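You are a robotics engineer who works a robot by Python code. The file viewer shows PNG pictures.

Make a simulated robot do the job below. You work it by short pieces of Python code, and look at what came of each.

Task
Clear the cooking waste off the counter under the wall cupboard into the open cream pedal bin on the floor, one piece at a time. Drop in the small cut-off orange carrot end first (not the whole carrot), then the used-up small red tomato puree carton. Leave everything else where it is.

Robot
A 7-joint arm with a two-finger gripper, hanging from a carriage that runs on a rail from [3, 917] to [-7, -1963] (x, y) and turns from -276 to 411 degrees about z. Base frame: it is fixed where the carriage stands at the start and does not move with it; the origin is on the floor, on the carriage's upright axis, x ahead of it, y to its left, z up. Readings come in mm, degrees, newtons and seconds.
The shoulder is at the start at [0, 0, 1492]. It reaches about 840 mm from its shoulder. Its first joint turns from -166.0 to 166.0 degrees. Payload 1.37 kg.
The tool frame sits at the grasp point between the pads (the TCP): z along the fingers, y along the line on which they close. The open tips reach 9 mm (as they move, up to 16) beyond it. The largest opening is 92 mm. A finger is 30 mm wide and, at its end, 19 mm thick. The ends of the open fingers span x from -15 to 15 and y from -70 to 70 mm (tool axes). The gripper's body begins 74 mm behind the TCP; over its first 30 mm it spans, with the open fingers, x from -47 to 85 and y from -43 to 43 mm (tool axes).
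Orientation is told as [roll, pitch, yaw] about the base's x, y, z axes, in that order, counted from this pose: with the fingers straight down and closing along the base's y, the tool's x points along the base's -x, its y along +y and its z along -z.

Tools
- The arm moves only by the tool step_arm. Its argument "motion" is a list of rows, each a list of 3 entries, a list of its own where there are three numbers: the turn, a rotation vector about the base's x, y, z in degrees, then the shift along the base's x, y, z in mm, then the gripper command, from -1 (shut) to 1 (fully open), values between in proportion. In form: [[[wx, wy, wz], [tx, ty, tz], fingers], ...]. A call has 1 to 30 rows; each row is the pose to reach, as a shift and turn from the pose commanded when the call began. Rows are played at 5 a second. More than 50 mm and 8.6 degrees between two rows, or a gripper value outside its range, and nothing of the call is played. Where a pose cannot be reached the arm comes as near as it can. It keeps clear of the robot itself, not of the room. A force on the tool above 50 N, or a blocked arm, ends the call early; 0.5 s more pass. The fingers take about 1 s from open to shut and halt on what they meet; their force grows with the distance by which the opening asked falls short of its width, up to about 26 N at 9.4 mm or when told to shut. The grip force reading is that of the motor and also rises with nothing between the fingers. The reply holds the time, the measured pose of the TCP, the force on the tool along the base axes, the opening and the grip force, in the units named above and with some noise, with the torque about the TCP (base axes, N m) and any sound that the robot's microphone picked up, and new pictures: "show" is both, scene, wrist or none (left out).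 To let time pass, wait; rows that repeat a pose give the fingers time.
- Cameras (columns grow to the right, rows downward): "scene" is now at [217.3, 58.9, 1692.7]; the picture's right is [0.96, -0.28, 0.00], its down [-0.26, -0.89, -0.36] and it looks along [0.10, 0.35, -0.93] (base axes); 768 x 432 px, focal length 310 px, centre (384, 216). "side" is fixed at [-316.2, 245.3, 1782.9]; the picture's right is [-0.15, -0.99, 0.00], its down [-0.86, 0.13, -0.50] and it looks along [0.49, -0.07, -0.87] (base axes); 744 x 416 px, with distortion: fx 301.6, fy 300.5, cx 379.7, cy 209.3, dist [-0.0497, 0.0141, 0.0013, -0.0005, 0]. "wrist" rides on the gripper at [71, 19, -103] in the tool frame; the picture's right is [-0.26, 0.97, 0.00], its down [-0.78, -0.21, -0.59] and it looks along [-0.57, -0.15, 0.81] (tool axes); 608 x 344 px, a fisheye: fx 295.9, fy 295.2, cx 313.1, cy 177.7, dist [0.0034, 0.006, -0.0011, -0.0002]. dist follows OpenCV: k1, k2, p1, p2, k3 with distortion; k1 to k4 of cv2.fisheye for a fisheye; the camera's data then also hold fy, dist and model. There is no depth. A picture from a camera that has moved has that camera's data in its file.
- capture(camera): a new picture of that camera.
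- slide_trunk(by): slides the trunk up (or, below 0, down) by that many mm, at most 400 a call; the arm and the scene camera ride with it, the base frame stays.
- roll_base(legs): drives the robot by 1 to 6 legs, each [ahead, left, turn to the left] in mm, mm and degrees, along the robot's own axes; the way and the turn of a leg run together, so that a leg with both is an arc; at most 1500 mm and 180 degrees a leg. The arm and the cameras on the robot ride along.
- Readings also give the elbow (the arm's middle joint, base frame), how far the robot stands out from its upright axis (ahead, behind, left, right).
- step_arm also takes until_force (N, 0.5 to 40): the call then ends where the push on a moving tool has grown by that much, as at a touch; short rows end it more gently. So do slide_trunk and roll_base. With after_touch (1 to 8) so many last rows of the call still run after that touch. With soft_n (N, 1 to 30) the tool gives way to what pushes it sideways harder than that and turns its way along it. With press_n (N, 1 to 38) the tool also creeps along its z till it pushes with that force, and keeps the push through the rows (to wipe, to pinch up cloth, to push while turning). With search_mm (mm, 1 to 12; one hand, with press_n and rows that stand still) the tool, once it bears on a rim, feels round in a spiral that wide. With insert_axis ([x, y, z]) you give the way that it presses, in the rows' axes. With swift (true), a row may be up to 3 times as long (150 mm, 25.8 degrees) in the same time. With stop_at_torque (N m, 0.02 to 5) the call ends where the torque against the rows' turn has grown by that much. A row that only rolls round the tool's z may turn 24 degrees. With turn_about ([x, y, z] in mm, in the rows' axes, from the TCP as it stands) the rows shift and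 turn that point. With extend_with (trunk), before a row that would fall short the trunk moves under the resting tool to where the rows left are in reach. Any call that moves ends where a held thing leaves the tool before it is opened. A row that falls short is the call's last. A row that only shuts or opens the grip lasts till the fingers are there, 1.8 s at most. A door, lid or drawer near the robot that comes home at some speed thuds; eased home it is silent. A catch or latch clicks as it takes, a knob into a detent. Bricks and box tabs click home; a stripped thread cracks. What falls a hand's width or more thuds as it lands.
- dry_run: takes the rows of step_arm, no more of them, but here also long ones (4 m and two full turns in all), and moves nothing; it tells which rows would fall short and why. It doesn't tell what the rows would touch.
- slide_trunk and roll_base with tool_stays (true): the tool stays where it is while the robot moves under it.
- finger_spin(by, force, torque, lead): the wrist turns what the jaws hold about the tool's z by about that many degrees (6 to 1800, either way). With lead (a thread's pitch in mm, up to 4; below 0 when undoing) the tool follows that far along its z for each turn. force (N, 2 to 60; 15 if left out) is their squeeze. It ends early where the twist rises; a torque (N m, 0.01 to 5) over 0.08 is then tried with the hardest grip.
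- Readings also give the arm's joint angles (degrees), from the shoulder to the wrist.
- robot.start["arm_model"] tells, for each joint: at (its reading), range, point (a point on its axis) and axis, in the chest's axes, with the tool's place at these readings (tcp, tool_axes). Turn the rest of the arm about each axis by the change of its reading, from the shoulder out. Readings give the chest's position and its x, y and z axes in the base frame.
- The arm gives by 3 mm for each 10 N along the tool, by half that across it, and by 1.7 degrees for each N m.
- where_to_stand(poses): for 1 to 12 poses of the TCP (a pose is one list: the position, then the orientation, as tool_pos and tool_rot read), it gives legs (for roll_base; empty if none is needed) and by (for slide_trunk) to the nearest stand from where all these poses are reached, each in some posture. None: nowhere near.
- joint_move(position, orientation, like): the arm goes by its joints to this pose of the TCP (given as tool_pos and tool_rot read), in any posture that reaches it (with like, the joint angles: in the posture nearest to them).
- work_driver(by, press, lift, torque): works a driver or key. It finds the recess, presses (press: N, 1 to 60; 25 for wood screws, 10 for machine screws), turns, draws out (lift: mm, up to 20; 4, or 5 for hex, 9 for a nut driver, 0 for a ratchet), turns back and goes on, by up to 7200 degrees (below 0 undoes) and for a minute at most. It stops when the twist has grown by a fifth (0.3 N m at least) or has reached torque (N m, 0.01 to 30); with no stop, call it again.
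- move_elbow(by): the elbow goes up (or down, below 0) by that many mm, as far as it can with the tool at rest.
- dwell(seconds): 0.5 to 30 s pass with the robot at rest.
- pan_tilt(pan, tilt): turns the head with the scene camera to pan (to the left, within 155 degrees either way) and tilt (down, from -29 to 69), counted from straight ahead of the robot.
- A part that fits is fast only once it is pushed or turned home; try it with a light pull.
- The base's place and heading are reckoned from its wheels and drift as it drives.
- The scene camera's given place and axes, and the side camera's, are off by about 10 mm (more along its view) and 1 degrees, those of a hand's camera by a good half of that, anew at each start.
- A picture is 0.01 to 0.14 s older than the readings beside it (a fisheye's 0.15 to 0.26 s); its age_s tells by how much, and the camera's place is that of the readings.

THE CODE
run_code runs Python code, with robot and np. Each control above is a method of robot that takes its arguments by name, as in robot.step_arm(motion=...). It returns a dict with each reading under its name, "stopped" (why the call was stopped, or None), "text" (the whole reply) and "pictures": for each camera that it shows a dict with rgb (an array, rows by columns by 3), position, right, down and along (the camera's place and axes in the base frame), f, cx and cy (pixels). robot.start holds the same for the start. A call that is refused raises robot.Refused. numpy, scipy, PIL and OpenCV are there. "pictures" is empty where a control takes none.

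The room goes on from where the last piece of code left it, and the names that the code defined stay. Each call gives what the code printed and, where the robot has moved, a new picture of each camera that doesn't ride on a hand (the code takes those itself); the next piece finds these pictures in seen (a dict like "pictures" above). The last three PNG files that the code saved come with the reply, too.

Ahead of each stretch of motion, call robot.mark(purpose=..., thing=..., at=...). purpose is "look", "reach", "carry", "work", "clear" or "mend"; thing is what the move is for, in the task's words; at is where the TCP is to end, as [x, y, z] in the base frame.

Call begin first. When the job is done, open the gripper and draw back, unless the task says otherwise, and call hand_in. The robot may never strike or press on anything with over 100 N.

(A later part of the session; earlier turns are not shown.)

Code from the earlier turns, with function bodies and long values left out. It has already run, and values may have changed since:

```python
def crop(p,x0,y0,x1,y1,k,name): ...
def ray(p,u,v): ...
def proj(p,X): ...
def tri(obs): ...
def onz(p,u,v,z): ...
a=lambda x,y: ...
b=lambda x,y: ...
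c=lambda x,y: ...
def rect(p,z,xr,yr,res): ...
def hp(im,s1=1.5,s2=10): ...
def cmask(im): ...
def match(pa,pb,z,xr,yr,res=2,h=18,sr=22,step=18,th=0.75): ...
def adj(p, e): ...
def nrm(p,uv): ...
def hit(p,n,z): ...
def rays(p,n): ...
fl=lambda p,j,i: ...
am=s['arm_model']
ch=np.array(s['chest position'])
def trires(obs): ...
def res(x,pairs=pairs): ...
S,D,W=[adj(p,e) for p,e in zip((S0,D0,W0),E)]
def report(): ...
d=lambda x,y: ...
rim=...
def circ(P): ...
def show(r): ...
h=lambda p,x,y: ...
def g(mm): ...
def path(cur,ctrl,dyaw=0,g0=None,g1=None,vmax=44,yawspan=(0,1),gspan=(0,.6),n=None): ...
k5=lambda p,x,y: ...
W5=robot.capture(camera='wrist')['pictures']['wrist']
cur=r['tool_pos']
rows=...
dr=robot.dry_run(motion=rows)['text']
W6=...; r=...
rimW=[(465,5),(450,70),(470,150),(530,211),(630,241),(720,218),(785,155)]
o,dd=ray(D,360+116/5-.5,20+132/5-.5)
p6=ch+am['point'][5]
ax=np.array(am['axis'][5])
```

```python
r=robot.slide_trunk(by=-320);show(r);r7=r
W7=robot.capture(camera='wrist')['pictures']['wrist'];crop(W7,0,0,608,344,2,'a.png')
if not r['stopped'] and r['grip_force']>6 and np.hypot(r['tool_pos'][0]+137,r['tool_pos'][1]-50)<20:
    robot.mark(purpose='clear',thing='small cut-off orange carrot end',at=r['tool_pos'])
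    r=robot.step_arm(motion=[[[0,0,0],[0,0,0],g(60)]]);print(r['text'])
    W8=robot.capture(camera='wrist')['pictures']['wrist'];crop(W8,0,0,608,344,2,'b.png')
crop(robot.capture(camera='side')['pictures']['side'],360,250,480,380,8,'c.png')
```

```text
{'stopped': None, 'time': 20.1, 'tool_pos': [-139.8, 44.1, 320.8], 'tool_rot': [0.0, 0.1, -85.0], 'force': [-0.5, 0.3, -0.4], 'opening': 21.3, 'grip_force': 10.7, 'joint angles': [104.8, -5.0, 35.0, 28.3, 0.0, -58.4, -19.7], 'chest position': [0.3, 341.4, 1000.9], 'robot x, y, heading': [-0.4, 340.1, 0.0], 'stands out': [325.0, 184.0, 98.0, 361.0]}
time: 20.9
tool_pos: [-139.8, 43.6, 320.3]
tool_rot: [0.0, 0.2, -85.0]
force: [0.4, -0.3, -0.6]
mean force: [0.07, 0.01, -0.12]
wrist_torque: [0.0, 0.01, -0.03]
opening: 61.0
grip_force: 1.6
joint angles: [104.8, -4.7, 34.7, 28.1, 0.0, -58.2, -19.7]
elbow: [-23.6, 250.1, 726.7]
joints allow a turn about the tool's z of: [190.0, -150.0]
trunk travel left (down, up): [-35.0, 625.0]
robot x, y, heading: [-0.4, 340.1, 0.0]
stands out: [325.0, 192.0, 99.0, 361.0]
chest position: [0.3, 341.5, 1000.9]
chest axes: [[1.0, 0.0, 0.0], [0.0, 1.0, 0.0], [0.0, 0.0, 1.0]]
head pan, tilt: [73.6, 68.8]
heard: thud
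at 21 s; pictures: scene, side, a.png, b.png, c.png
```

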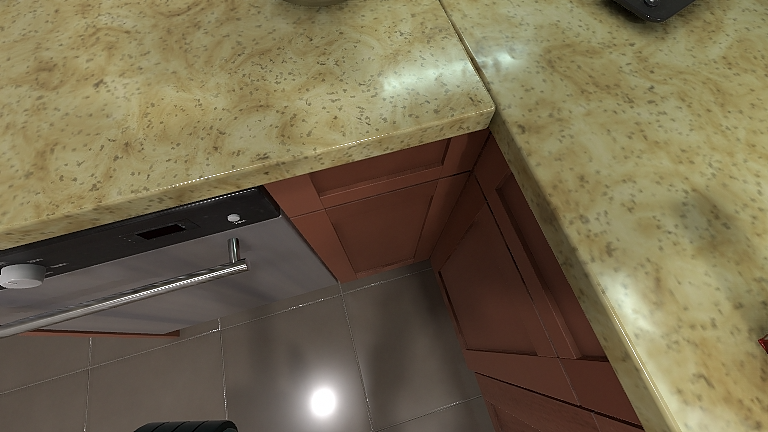

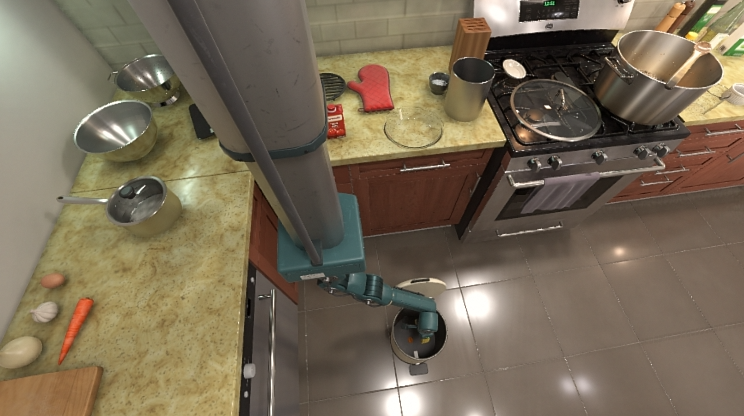

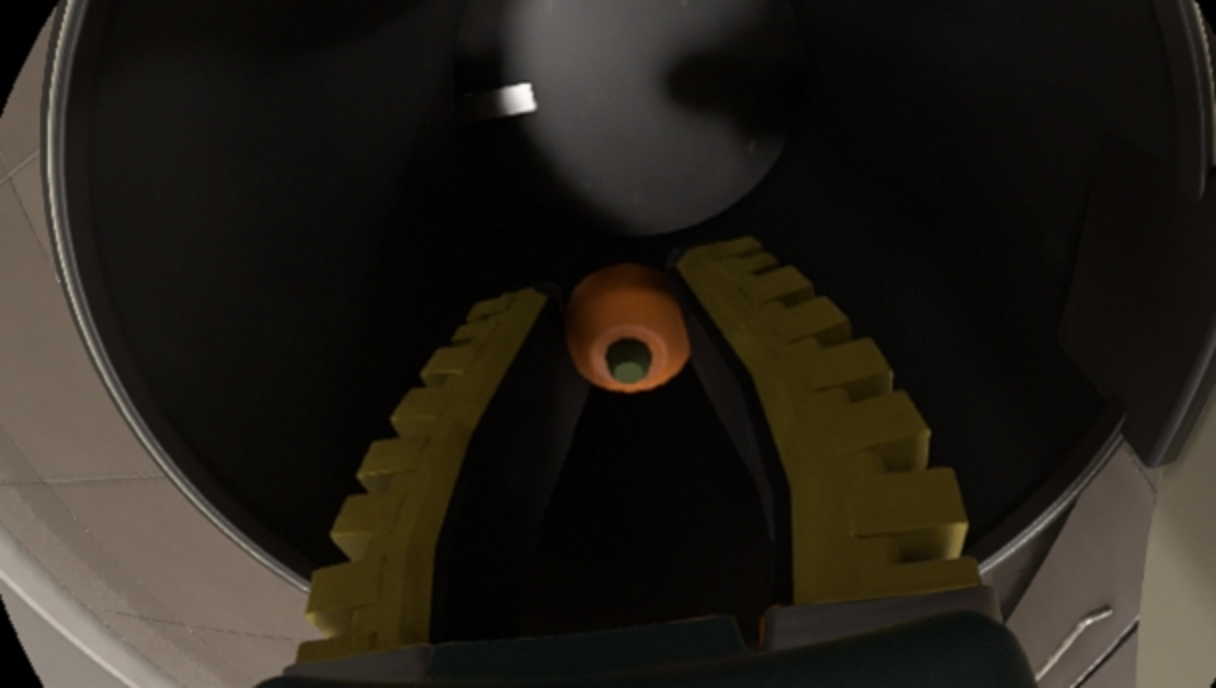

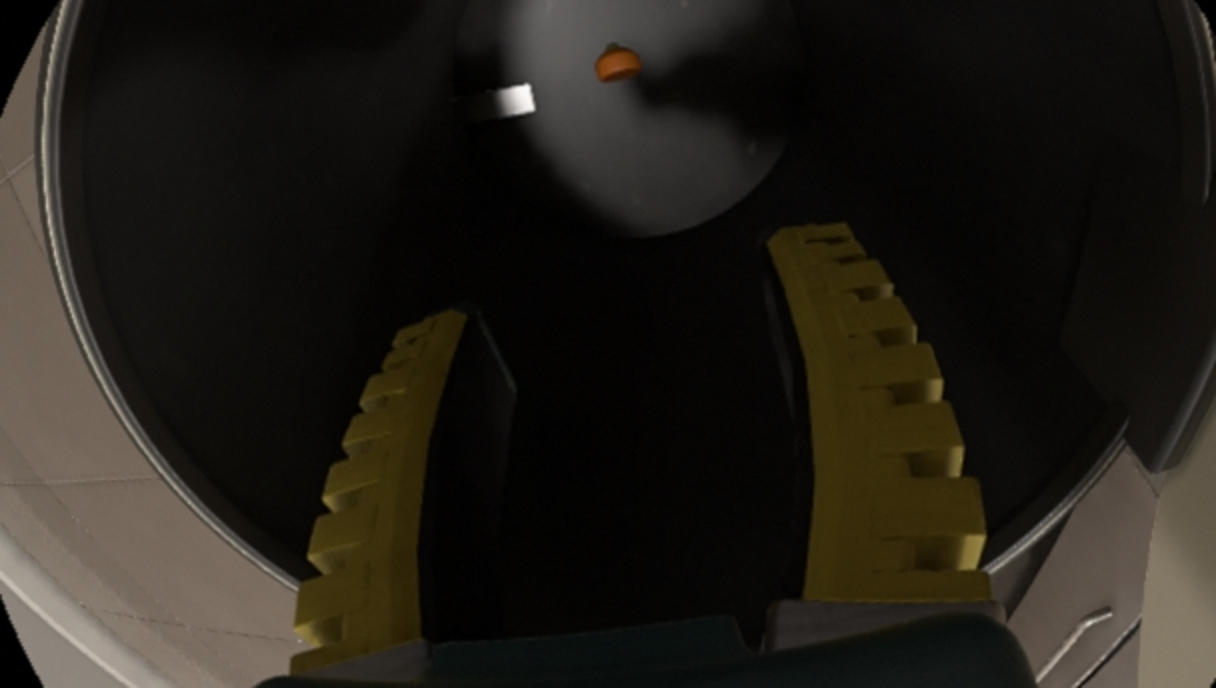

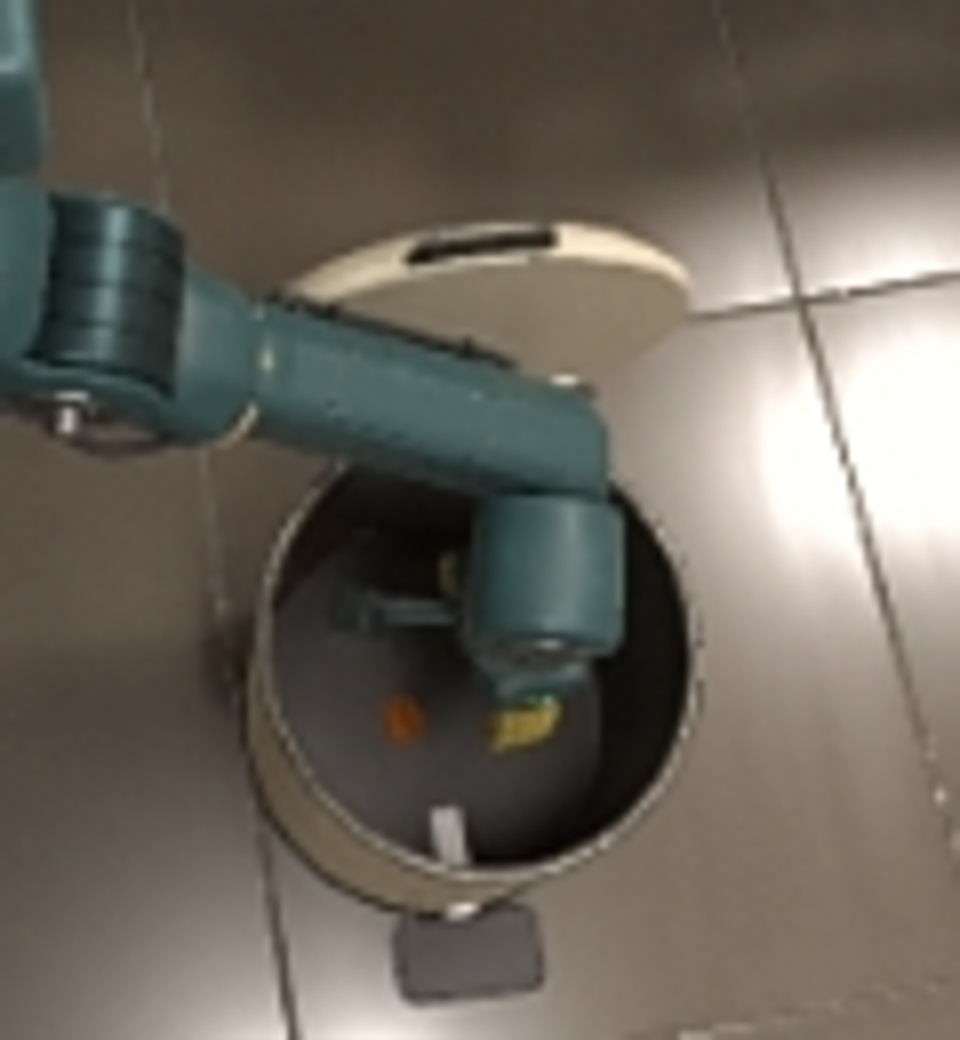

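```python
robot.mark(purpose='clear',thing='small cut-off orange carrot end',at=[-140,44,715])
r=robot.slide_trunk(by=395);show(r)
cur=r['tool_pos']
rows=path(cur,[[-130,44,820],[120,45,940],[300,200,1060],[430,290,1100],[530.5,298.5,1100],[530.5,298.5,1075]],g0=g(60),g1=1,vmax=48,gspan=(.2,.7))
print(len(rows))
for q in rows: print(np.round(np.array(cur)+q[1]),end=' ')
dr=robot.dry_run(motion=rows)['text'];print(dr)
if 'every row' in dr and not r['stopped']:
    robot.mark(purpose='reach',thing='used-up small red tomato puree carton',at=[530.5,298.5,1003])
    r=robot.step_arm(motion=rows);show(r);r9=r
    W9=robot.capture(camera='wrist')['pictures']['wrist']
    crop(W9,0,0,608,344,2,'a.png')
```

```text
{'stopped': None, 'time': 26.1, 'tool_pos': [-140.8, 44.5, 714.8], 'tool_rot': [0.1, 0.2, -85.0], 'force': [-0.1, -0.6, 0.3], 'opening': 61.0, 'grip_force': 2.3, 'joint angles': [104.8, -6.4, 38.2, 26.5, 0.0, -58.4, -19.7], 'chest position': [0.9, 342.0, 1389.8], 'robot x, y, heading': [-0.4, 340.1, 0.0], 'stands out': [326.0, 192.0, 99.0, 361.0]}
21
[-139.   44.  731.] [-130.   44.  761.] [-106.   44.  802.] [-74.  44. 837.] [-35.  44. 864.] [  8.  45. 886.] [ 50.  49. 907.] [ 91.  58. 929.] [131.  72. 951.] [168.  92. 973.] [203. 116. 995.] [ 235.  144. 1016.] [ 269.  172. 1036.] [ 303.  199. 1055.] [ 339.  226. 1071.] [ 376.  253. 1083.] [ 417.  276. 1093.] [ 461.  291. 1099.] [ 502.  296. 1098.] [ 526.  298. 1088.] [ 530.  298. 1075.] every row is in reach
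{'stopped': None, 'time': 30.6, 'tool_pos': [531.8, 297.7, 1073.9], 'tool_rot': [-0.2, -0.1, -84.9], 'force': [0.0, 0.0, 0.6], 'opening': 91.3, 'grip_force': 0.3, 'joint angles': [-1.8, 30.5, 51.0, 20.0, -0.1, -101.8, 86.8], 'chest position': [1.0, 341.7, 1396.2], 'robot x, y, heading': [-0.4, 340.1, 0.0], 'stands out': [603.0, 94.0, 99.0, 94.0]}
at 31 s; pictures: scene, side, a.png
```

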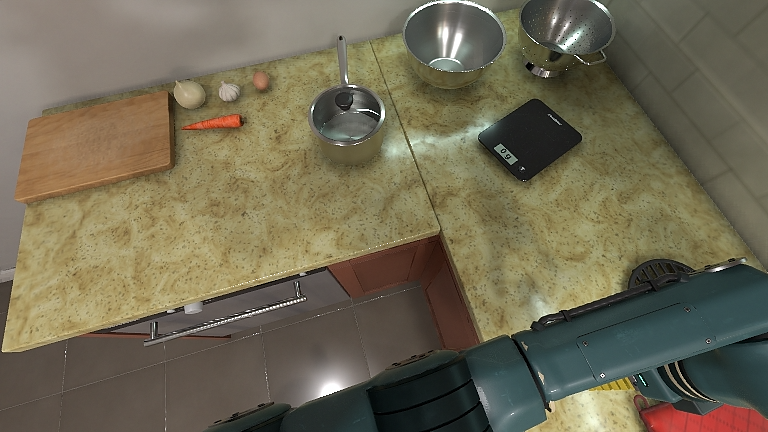

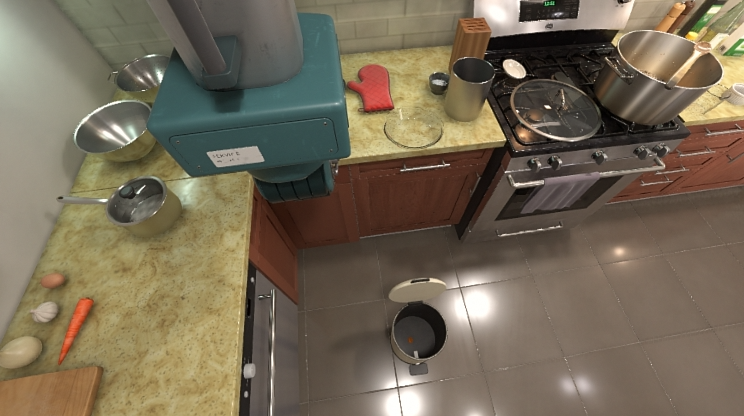

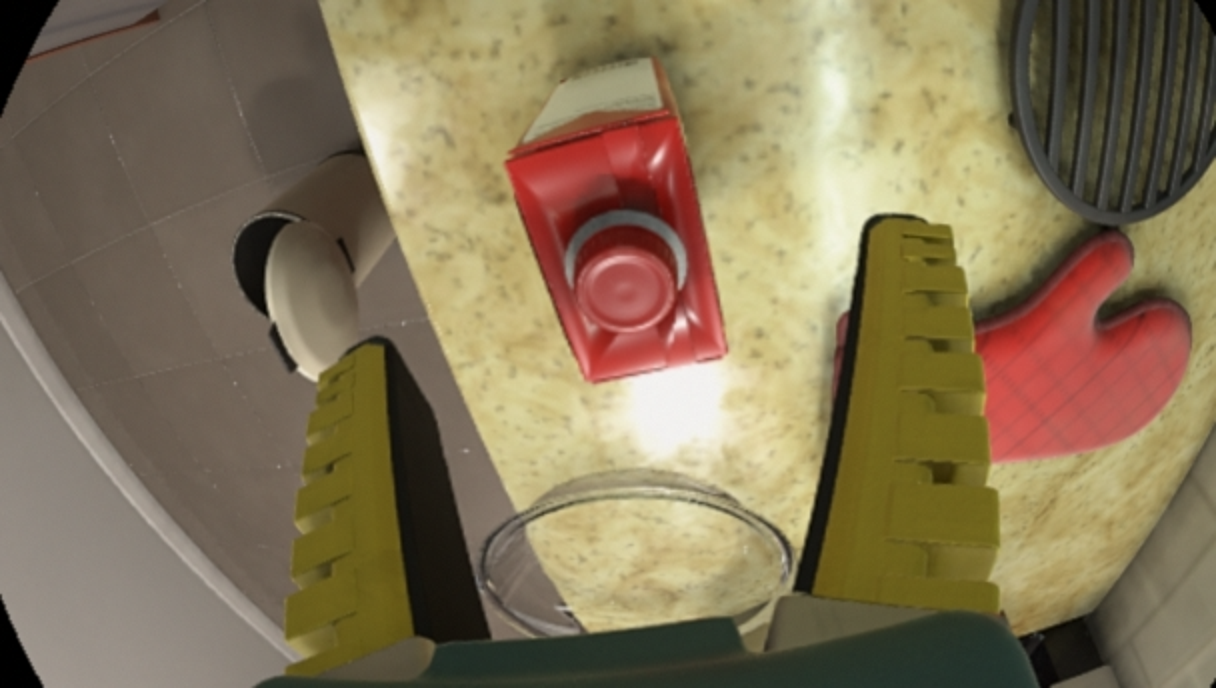

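```python
cs=np.array([onz(*h(W9,*q),1035) for q in((506,160),(677,113),(726,356),(590,382))]);cc=cs.mean(0);print(cs,cc,onz(*h(W9,626,290),1052))
cur=np.array(r['tool_pos'])
if np.linalg.norm(cc[:2]-cur[:2])<8:
    rows=path(cur,[[cc[0]+.7,cc[1],1003]],g0=1,g1=g(70),vmax=24,gspan=(.4,1))
    r=robot.step_arm(motion=rows);show(r)
    if not r['stopped'] and abs(r['force'][2])<3:
        r=robot.step_arm(motion=[[[0,0,0],[0,0,0],g(30)]]);show(r)
    W10=robot.capture(camera='wrist')['pictures']['wrist'];crop(W10,0,0,608,344,2,'a.png')
```

```text
[[ 507.1  332.2 1035. ]
 [ 551.2  336.2 1035. ]
 [ 555.9  261.  1035. ]
 [ 513.2  258.4 1035. ]] [ 531.85  296.95 1035.  ] [ 531.9  298.4 1052. ]
{'stopped': None, 'time': 32.1, 'tool_pos': [530.7, 296.5, 1007.1], 'tool_rot': [0.1, -0.2, -85.0], 'force': [-0.7, 0.3, 1.1], 'opening': 70.9, 'grip_force': 1.6, 'joint angles': [-1.8, 29.2, 44.3, 19.4, -0.2, -92.9, 86.8], 'chest position': [1.0, 341.7, 1396.2], 'robot x, y, heading': [-0.4, 340.1, 0.0], 'stands out': [587.0, 94.0, 99.0, 94.0]}
{'stopped': None, 'time': 32.8, 'tool_pos': [531.0, 296.5, 1007.6], 'tool_rot': [0.1, -0.3, -85.0], 'force': [-0.1, -0.5, 1.5], 'opening': 42.3, 'grip_force': 27.9, 'joint angles': [-1.8, 29.3, 44.3, 19.4, -0.2, -92.9, 86.8], 'chest position': [1.0, 341.7, 1396.2], 'robot x, y, heading': [-0.4, 340.1, 0.0], 'stands out': [576.0, 94.0, 99.0, 94.0]}
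at 33 s; pictures: scene, side, a.png
```

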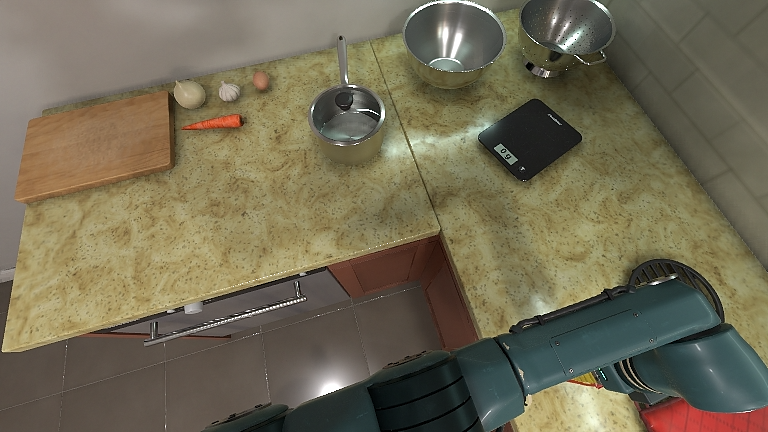

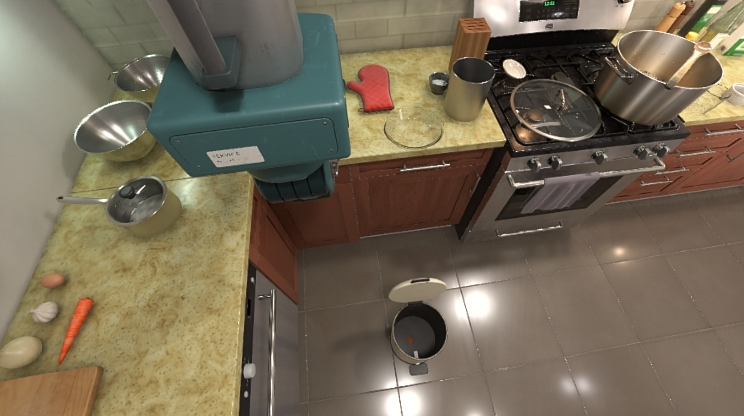

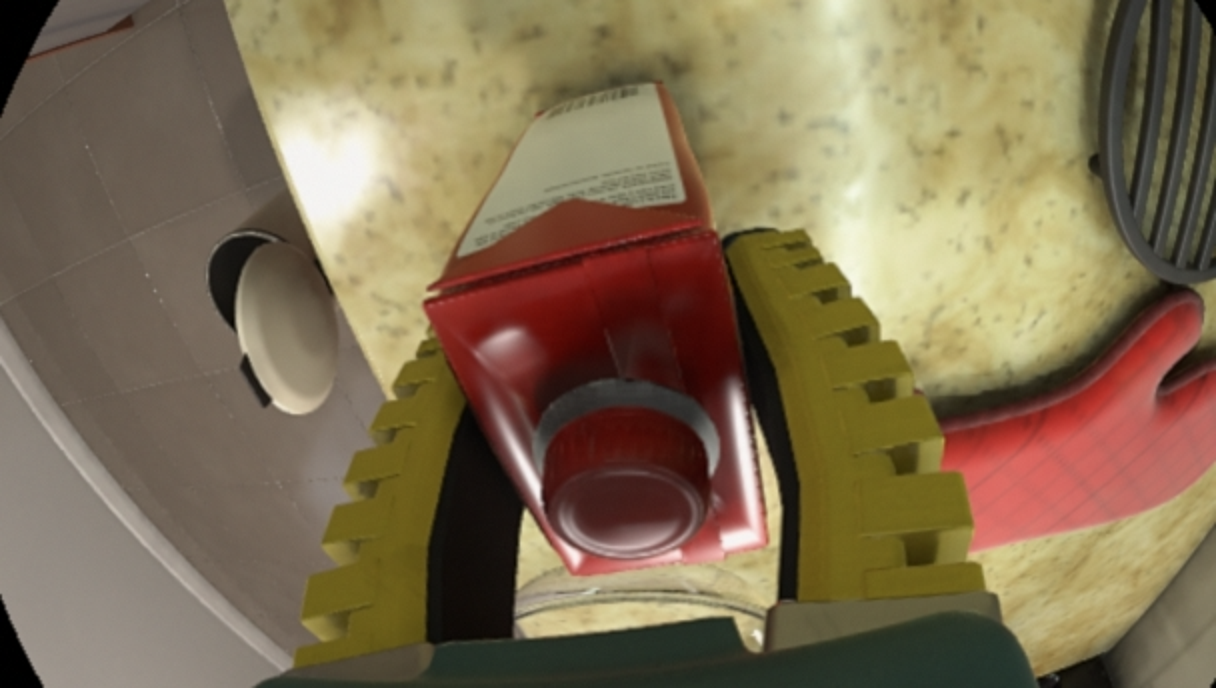

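```python
cur=r['tool_pos']
rows=path(cur,[[531,297,1065],[420,295,1065],[290,200,1030],[120,50,940],[-141,48,850],[-141,48,716]],g0=g(33),g1=g(33),vmax=47)
print(len(rows))
for q in rows: print(np.round(np.array(cur)+q[1]),end=' ')
dr=robot.dry_run(motion=rows)['text'];print(dr)
if 'every row' in dr:
    robot.mark(purpose='carry',thing='used-up small red tomato puree carton',at=[-141,48,320])
    r=robot.step_arm(motion=rows);show(r)
    W11=robot.capture(camera='wrist')['pictures']['wrist']
    crop(W11,0,0,608,344,2,'a.png')
```

```text
22
[ 530.  297. 1023.] [ 517.  297. 1051.] [ 474.  296. 1065.] [ 428.  287. 1062.] [ 387.  268. 1055.] [ 349.  243. 1046.] [ 313.  216. 1034.] [ 278.  188. 1020.] [ 245.  159. 1005.] [212. 131. 989.] [178. 104. 971.] [141.  82. 954.] [101.  66. 937.] [ 58.  55. 920.] [ 15.  50. 904.] [-29.  49. 888.] [-69.  49. 866.] [-103.   48.  834.] [-127.   48.  794.] [-138.   48.  756.] [-141.   48.  729.] [-141.   48.  716.] every row is in reach
{'stopped': None, 'time': 37.7, 'tool_pos': [-137.7, 50.1, 710.5], 'tool_rot': [-0.1, -0.2, -85.0], 'force': [0.6, 0.5, -0.2], 'opening': 42.0, 'grip_force': 23.1, 'joint angles': [104.8, -5.3, 33.5, 29.4, 0.0, -57.4, -19.8], 'chest position': [1.0, 341.8, 1396.2], 'robot x, y, heading': [-0.4, 340.1, 0.0], 'stands out': [325.0, 185.0, 99.0, 354.0]}
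at 38 s; pictures: scene, side, a.png
```

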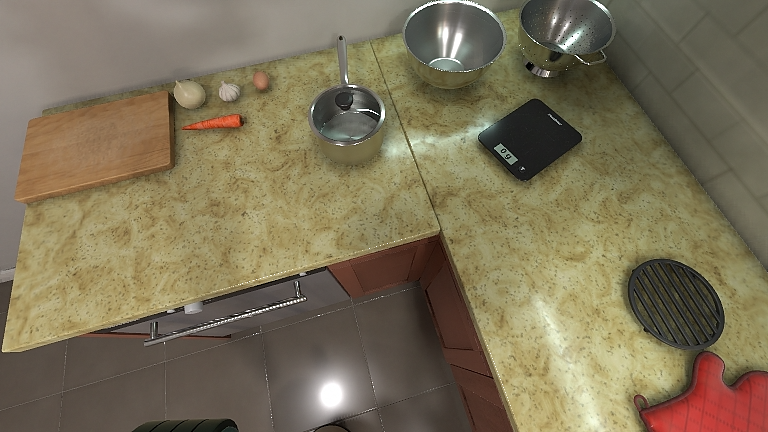

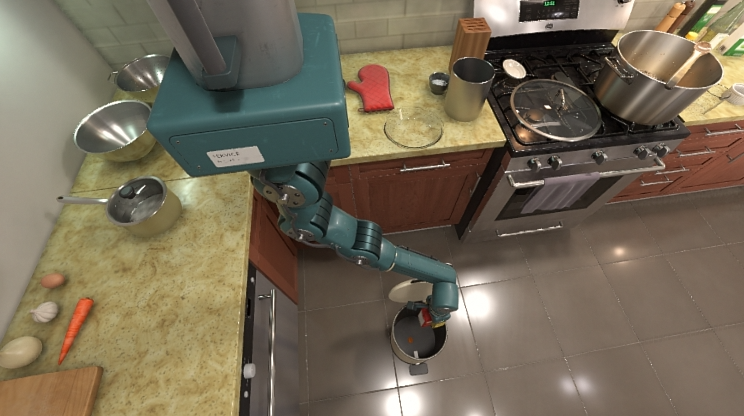

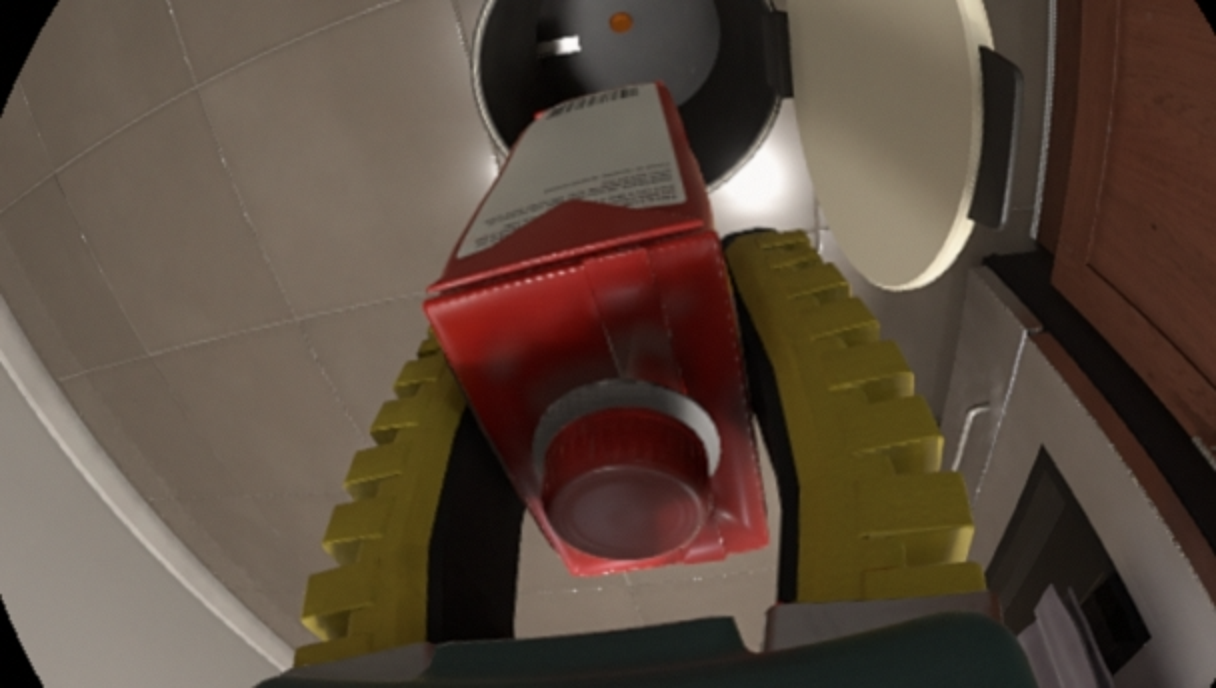

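```python
r=robot.slide_trunk(by=-385);show(r)
if not r['stopped'] and r['grip_force']>6 and np.hypot(r['tool_pos'][0]+137,r['tool_pos'][1]-50)<20:
    robot.mark(purpose='clear',thing='used-up small red tomato puree carton',at=r['tool_pos'])
    r=robot.step_arm(motion=[[[0,0,0],[0,0,0],1]]);show(r)
    crop(robot.capture(camera='wrist')['pictures']['wrist'],0,0,608,344,2,'b.png')
crop(robot.capture(camera='side')['pictures']['side'],360,250,480,380,8,'c.png')
```

```text
{'stopped': None, 'time': 44.4, 'tool_pos': [-139.0, 49.4, 327.7], 'tool_rot': [-0.1, -0.2, -85.0], 'force': [0.7, 0.1, -0.6], 'opening': 42.0, 'grip_force': 22.7, 'joint angles': [104.9, -5.0, 32.8, 30.2, 0.0, -57.9, -19.8], 'chest position': [1.0, 342.4, 1009.9], 'robot x, y, heading': [-0.4, 340.1, 0.0], 'stands out': [325.0, 185.0, 98.0, 355.0]}
{'stopped': None, 'time': 45.3, 'tool_pos': [-139.4, 50.3, 325.6], 'tool_rot': [-0.1, -0.2, -85.0], 'force': [0.3, 0.2, 0.4], 'opening': 91.7, 'grip_force': 0.1, 'joint angles': [104.9, -4.8, 32.6, 30.1, 0.0, -57.7, -19.8], 'chest position': [1.0, 342.6, 1009.9], 'robot x, y, heading': [-0.4, 340.1, 0.0], 'stands out': [325.0, 212.0, 99.0, 355.0]}
heard: thud
at 46 s; pictures: scene, side, b.png, c.png
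```

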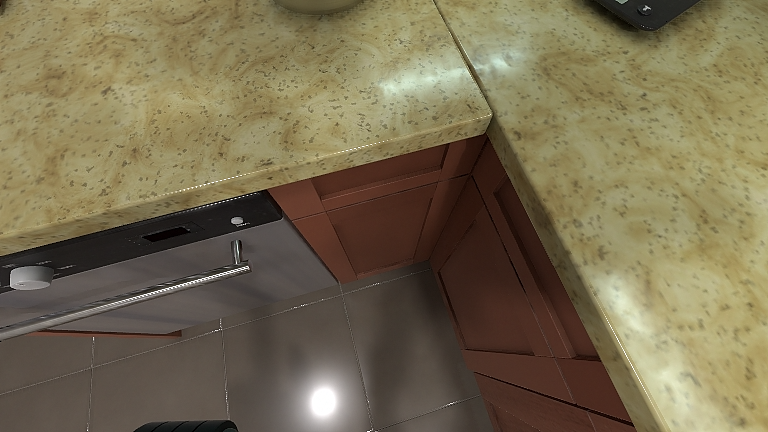

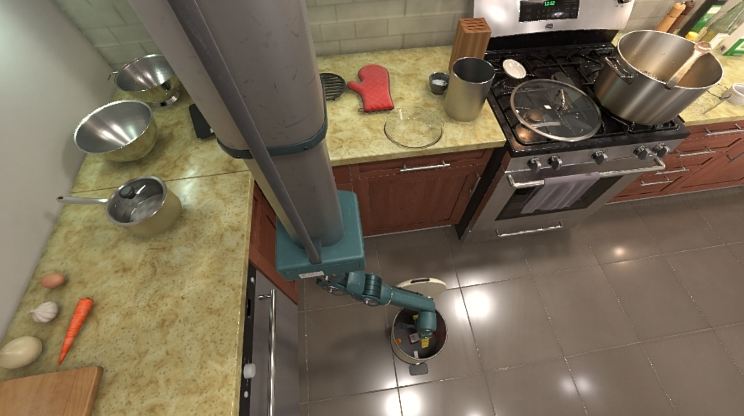

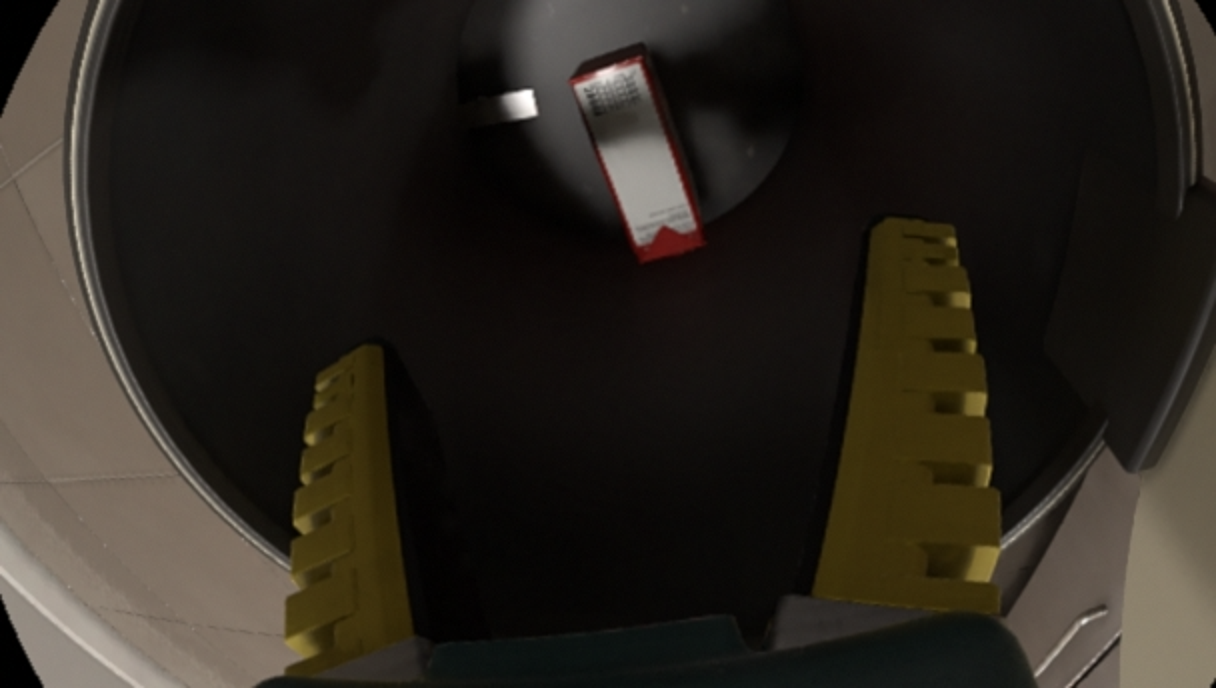

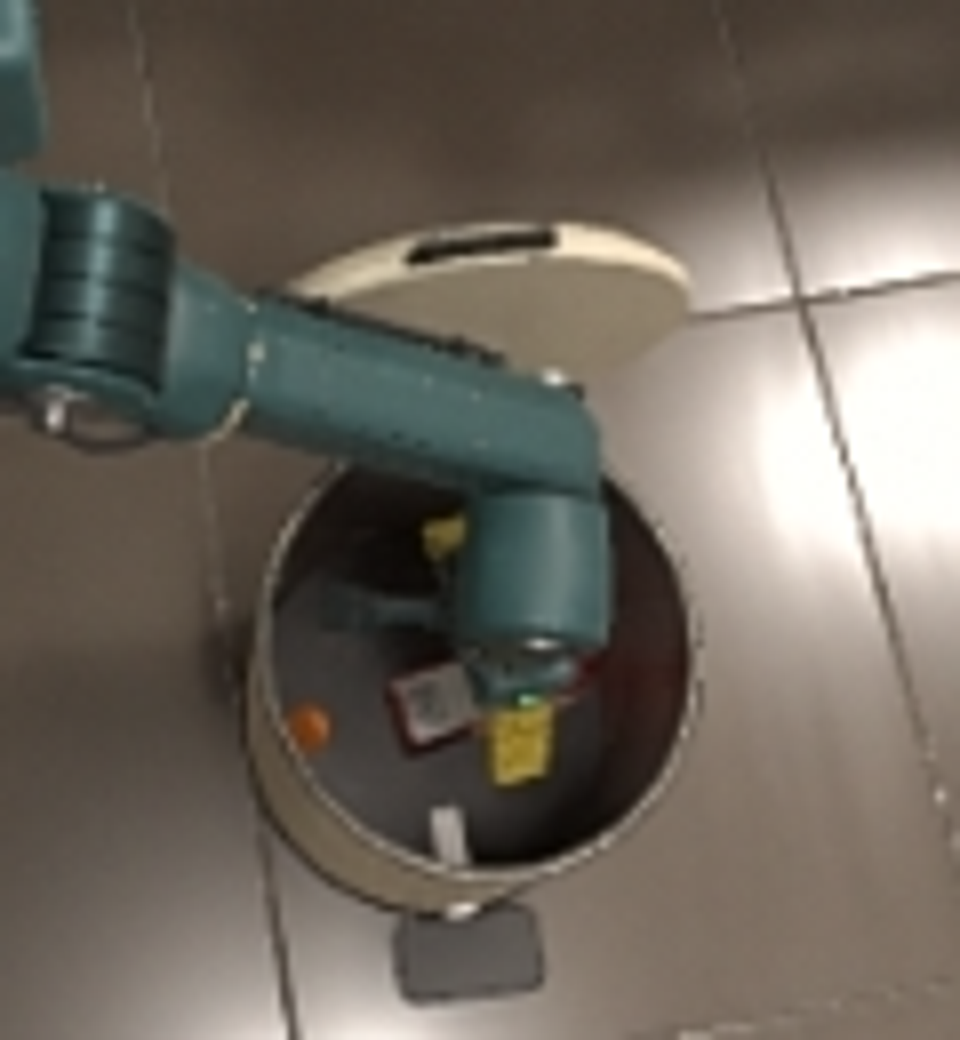

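```python
robot.mark(purpose='clear',thing='used-up small red tomato puree carton',at=[-139,50,726])
r=robot.slide_trunk(by=400);show(r)
crop(robot.capture(camera='wrist')['pictures']['wrist'],0,0,608,344,2,'b.png')
Df=robot.capture(camera='side')['pictures']['side']
crop(Df,370,260,470,390,8,'c.png')
```

```text
{'stopped': None, 'time': 51.4, 'tool_pos': [-137.8, 48.7, 727.0], 'tool_rot': [-0.1, -0.2, -85.0], 'force': [-0.1, 0.2, -0.4], 'opening': 91.7, 'grip_force': 0.1, 'joint angles': [104.8, -7.4, 38.5, 26.7, 0.0, -57.7, -19.8], 'chest position': [0.5, 341.7, 1405.0], 'robot x, y, heading': [-0.4, 340.1, 0.0], 'stands out': [325.0, 211.0, 99.0, 355.0]}
at 51 s; pictures: scene, side, b.png, c.png
```

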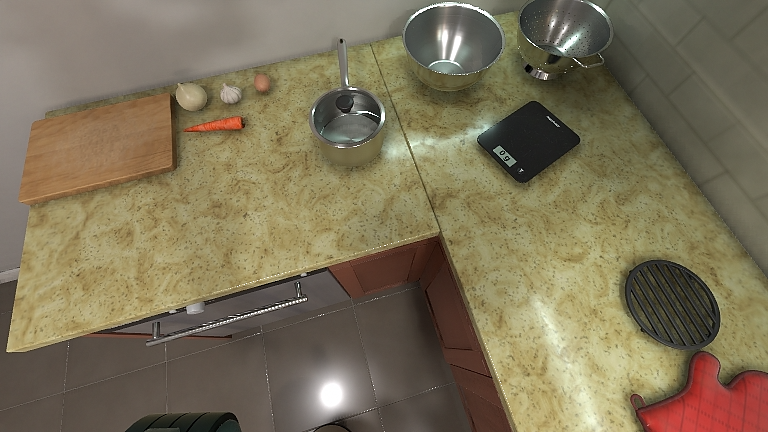

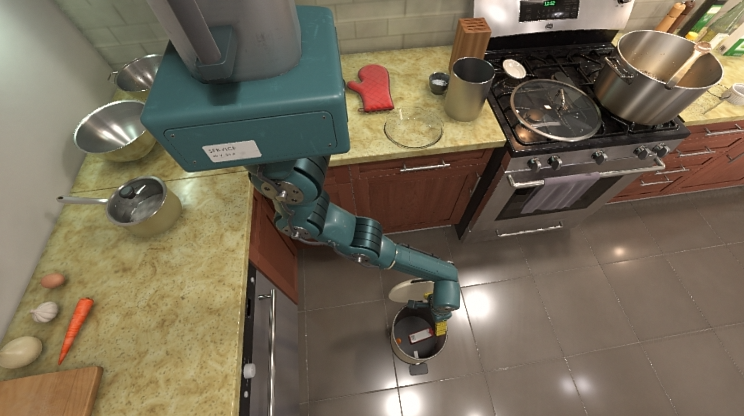

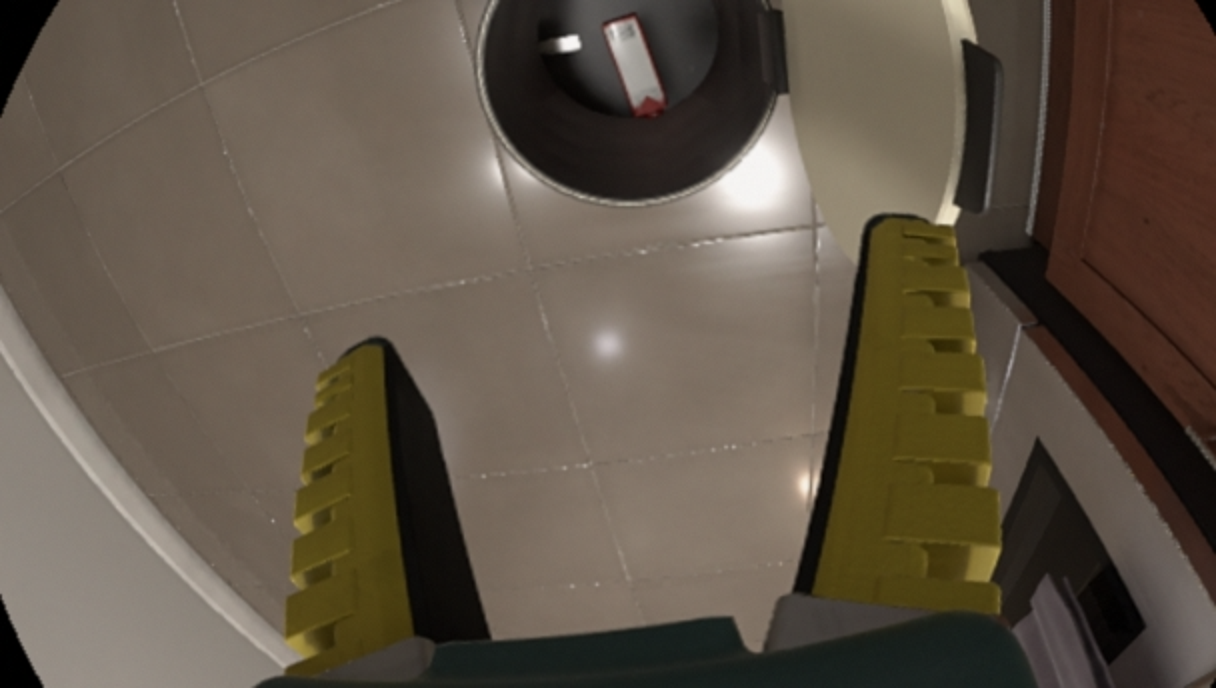

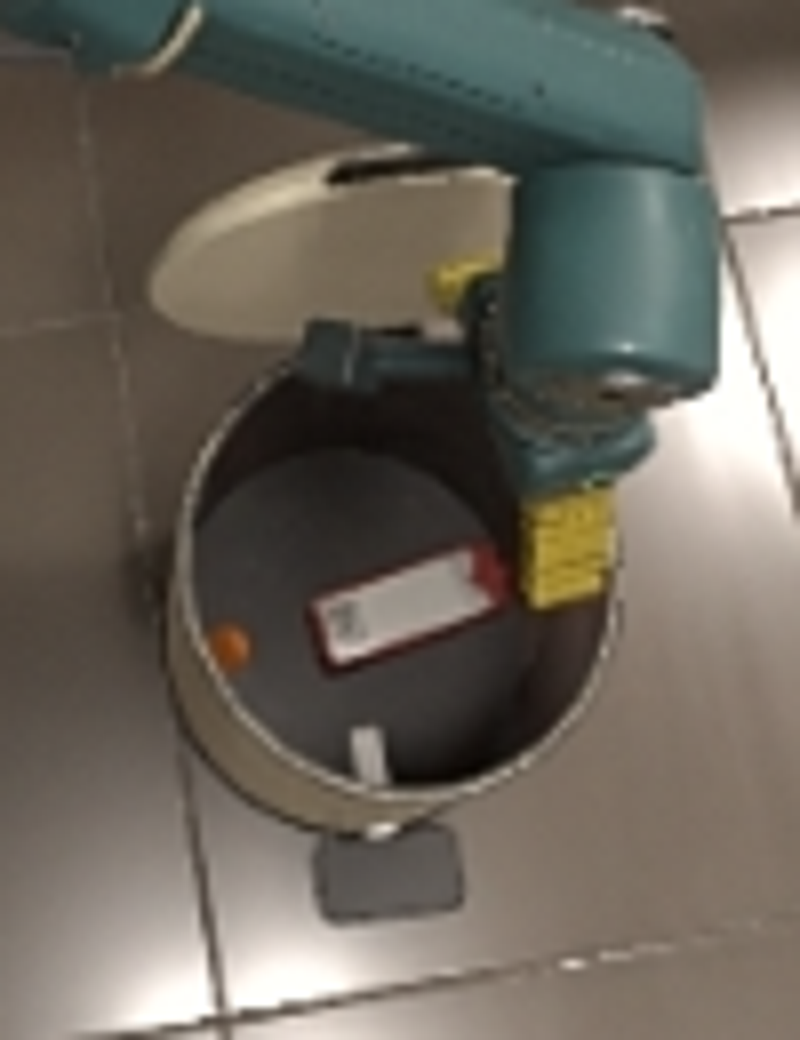

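Request:
hand_in()

```text
Handed in.
```

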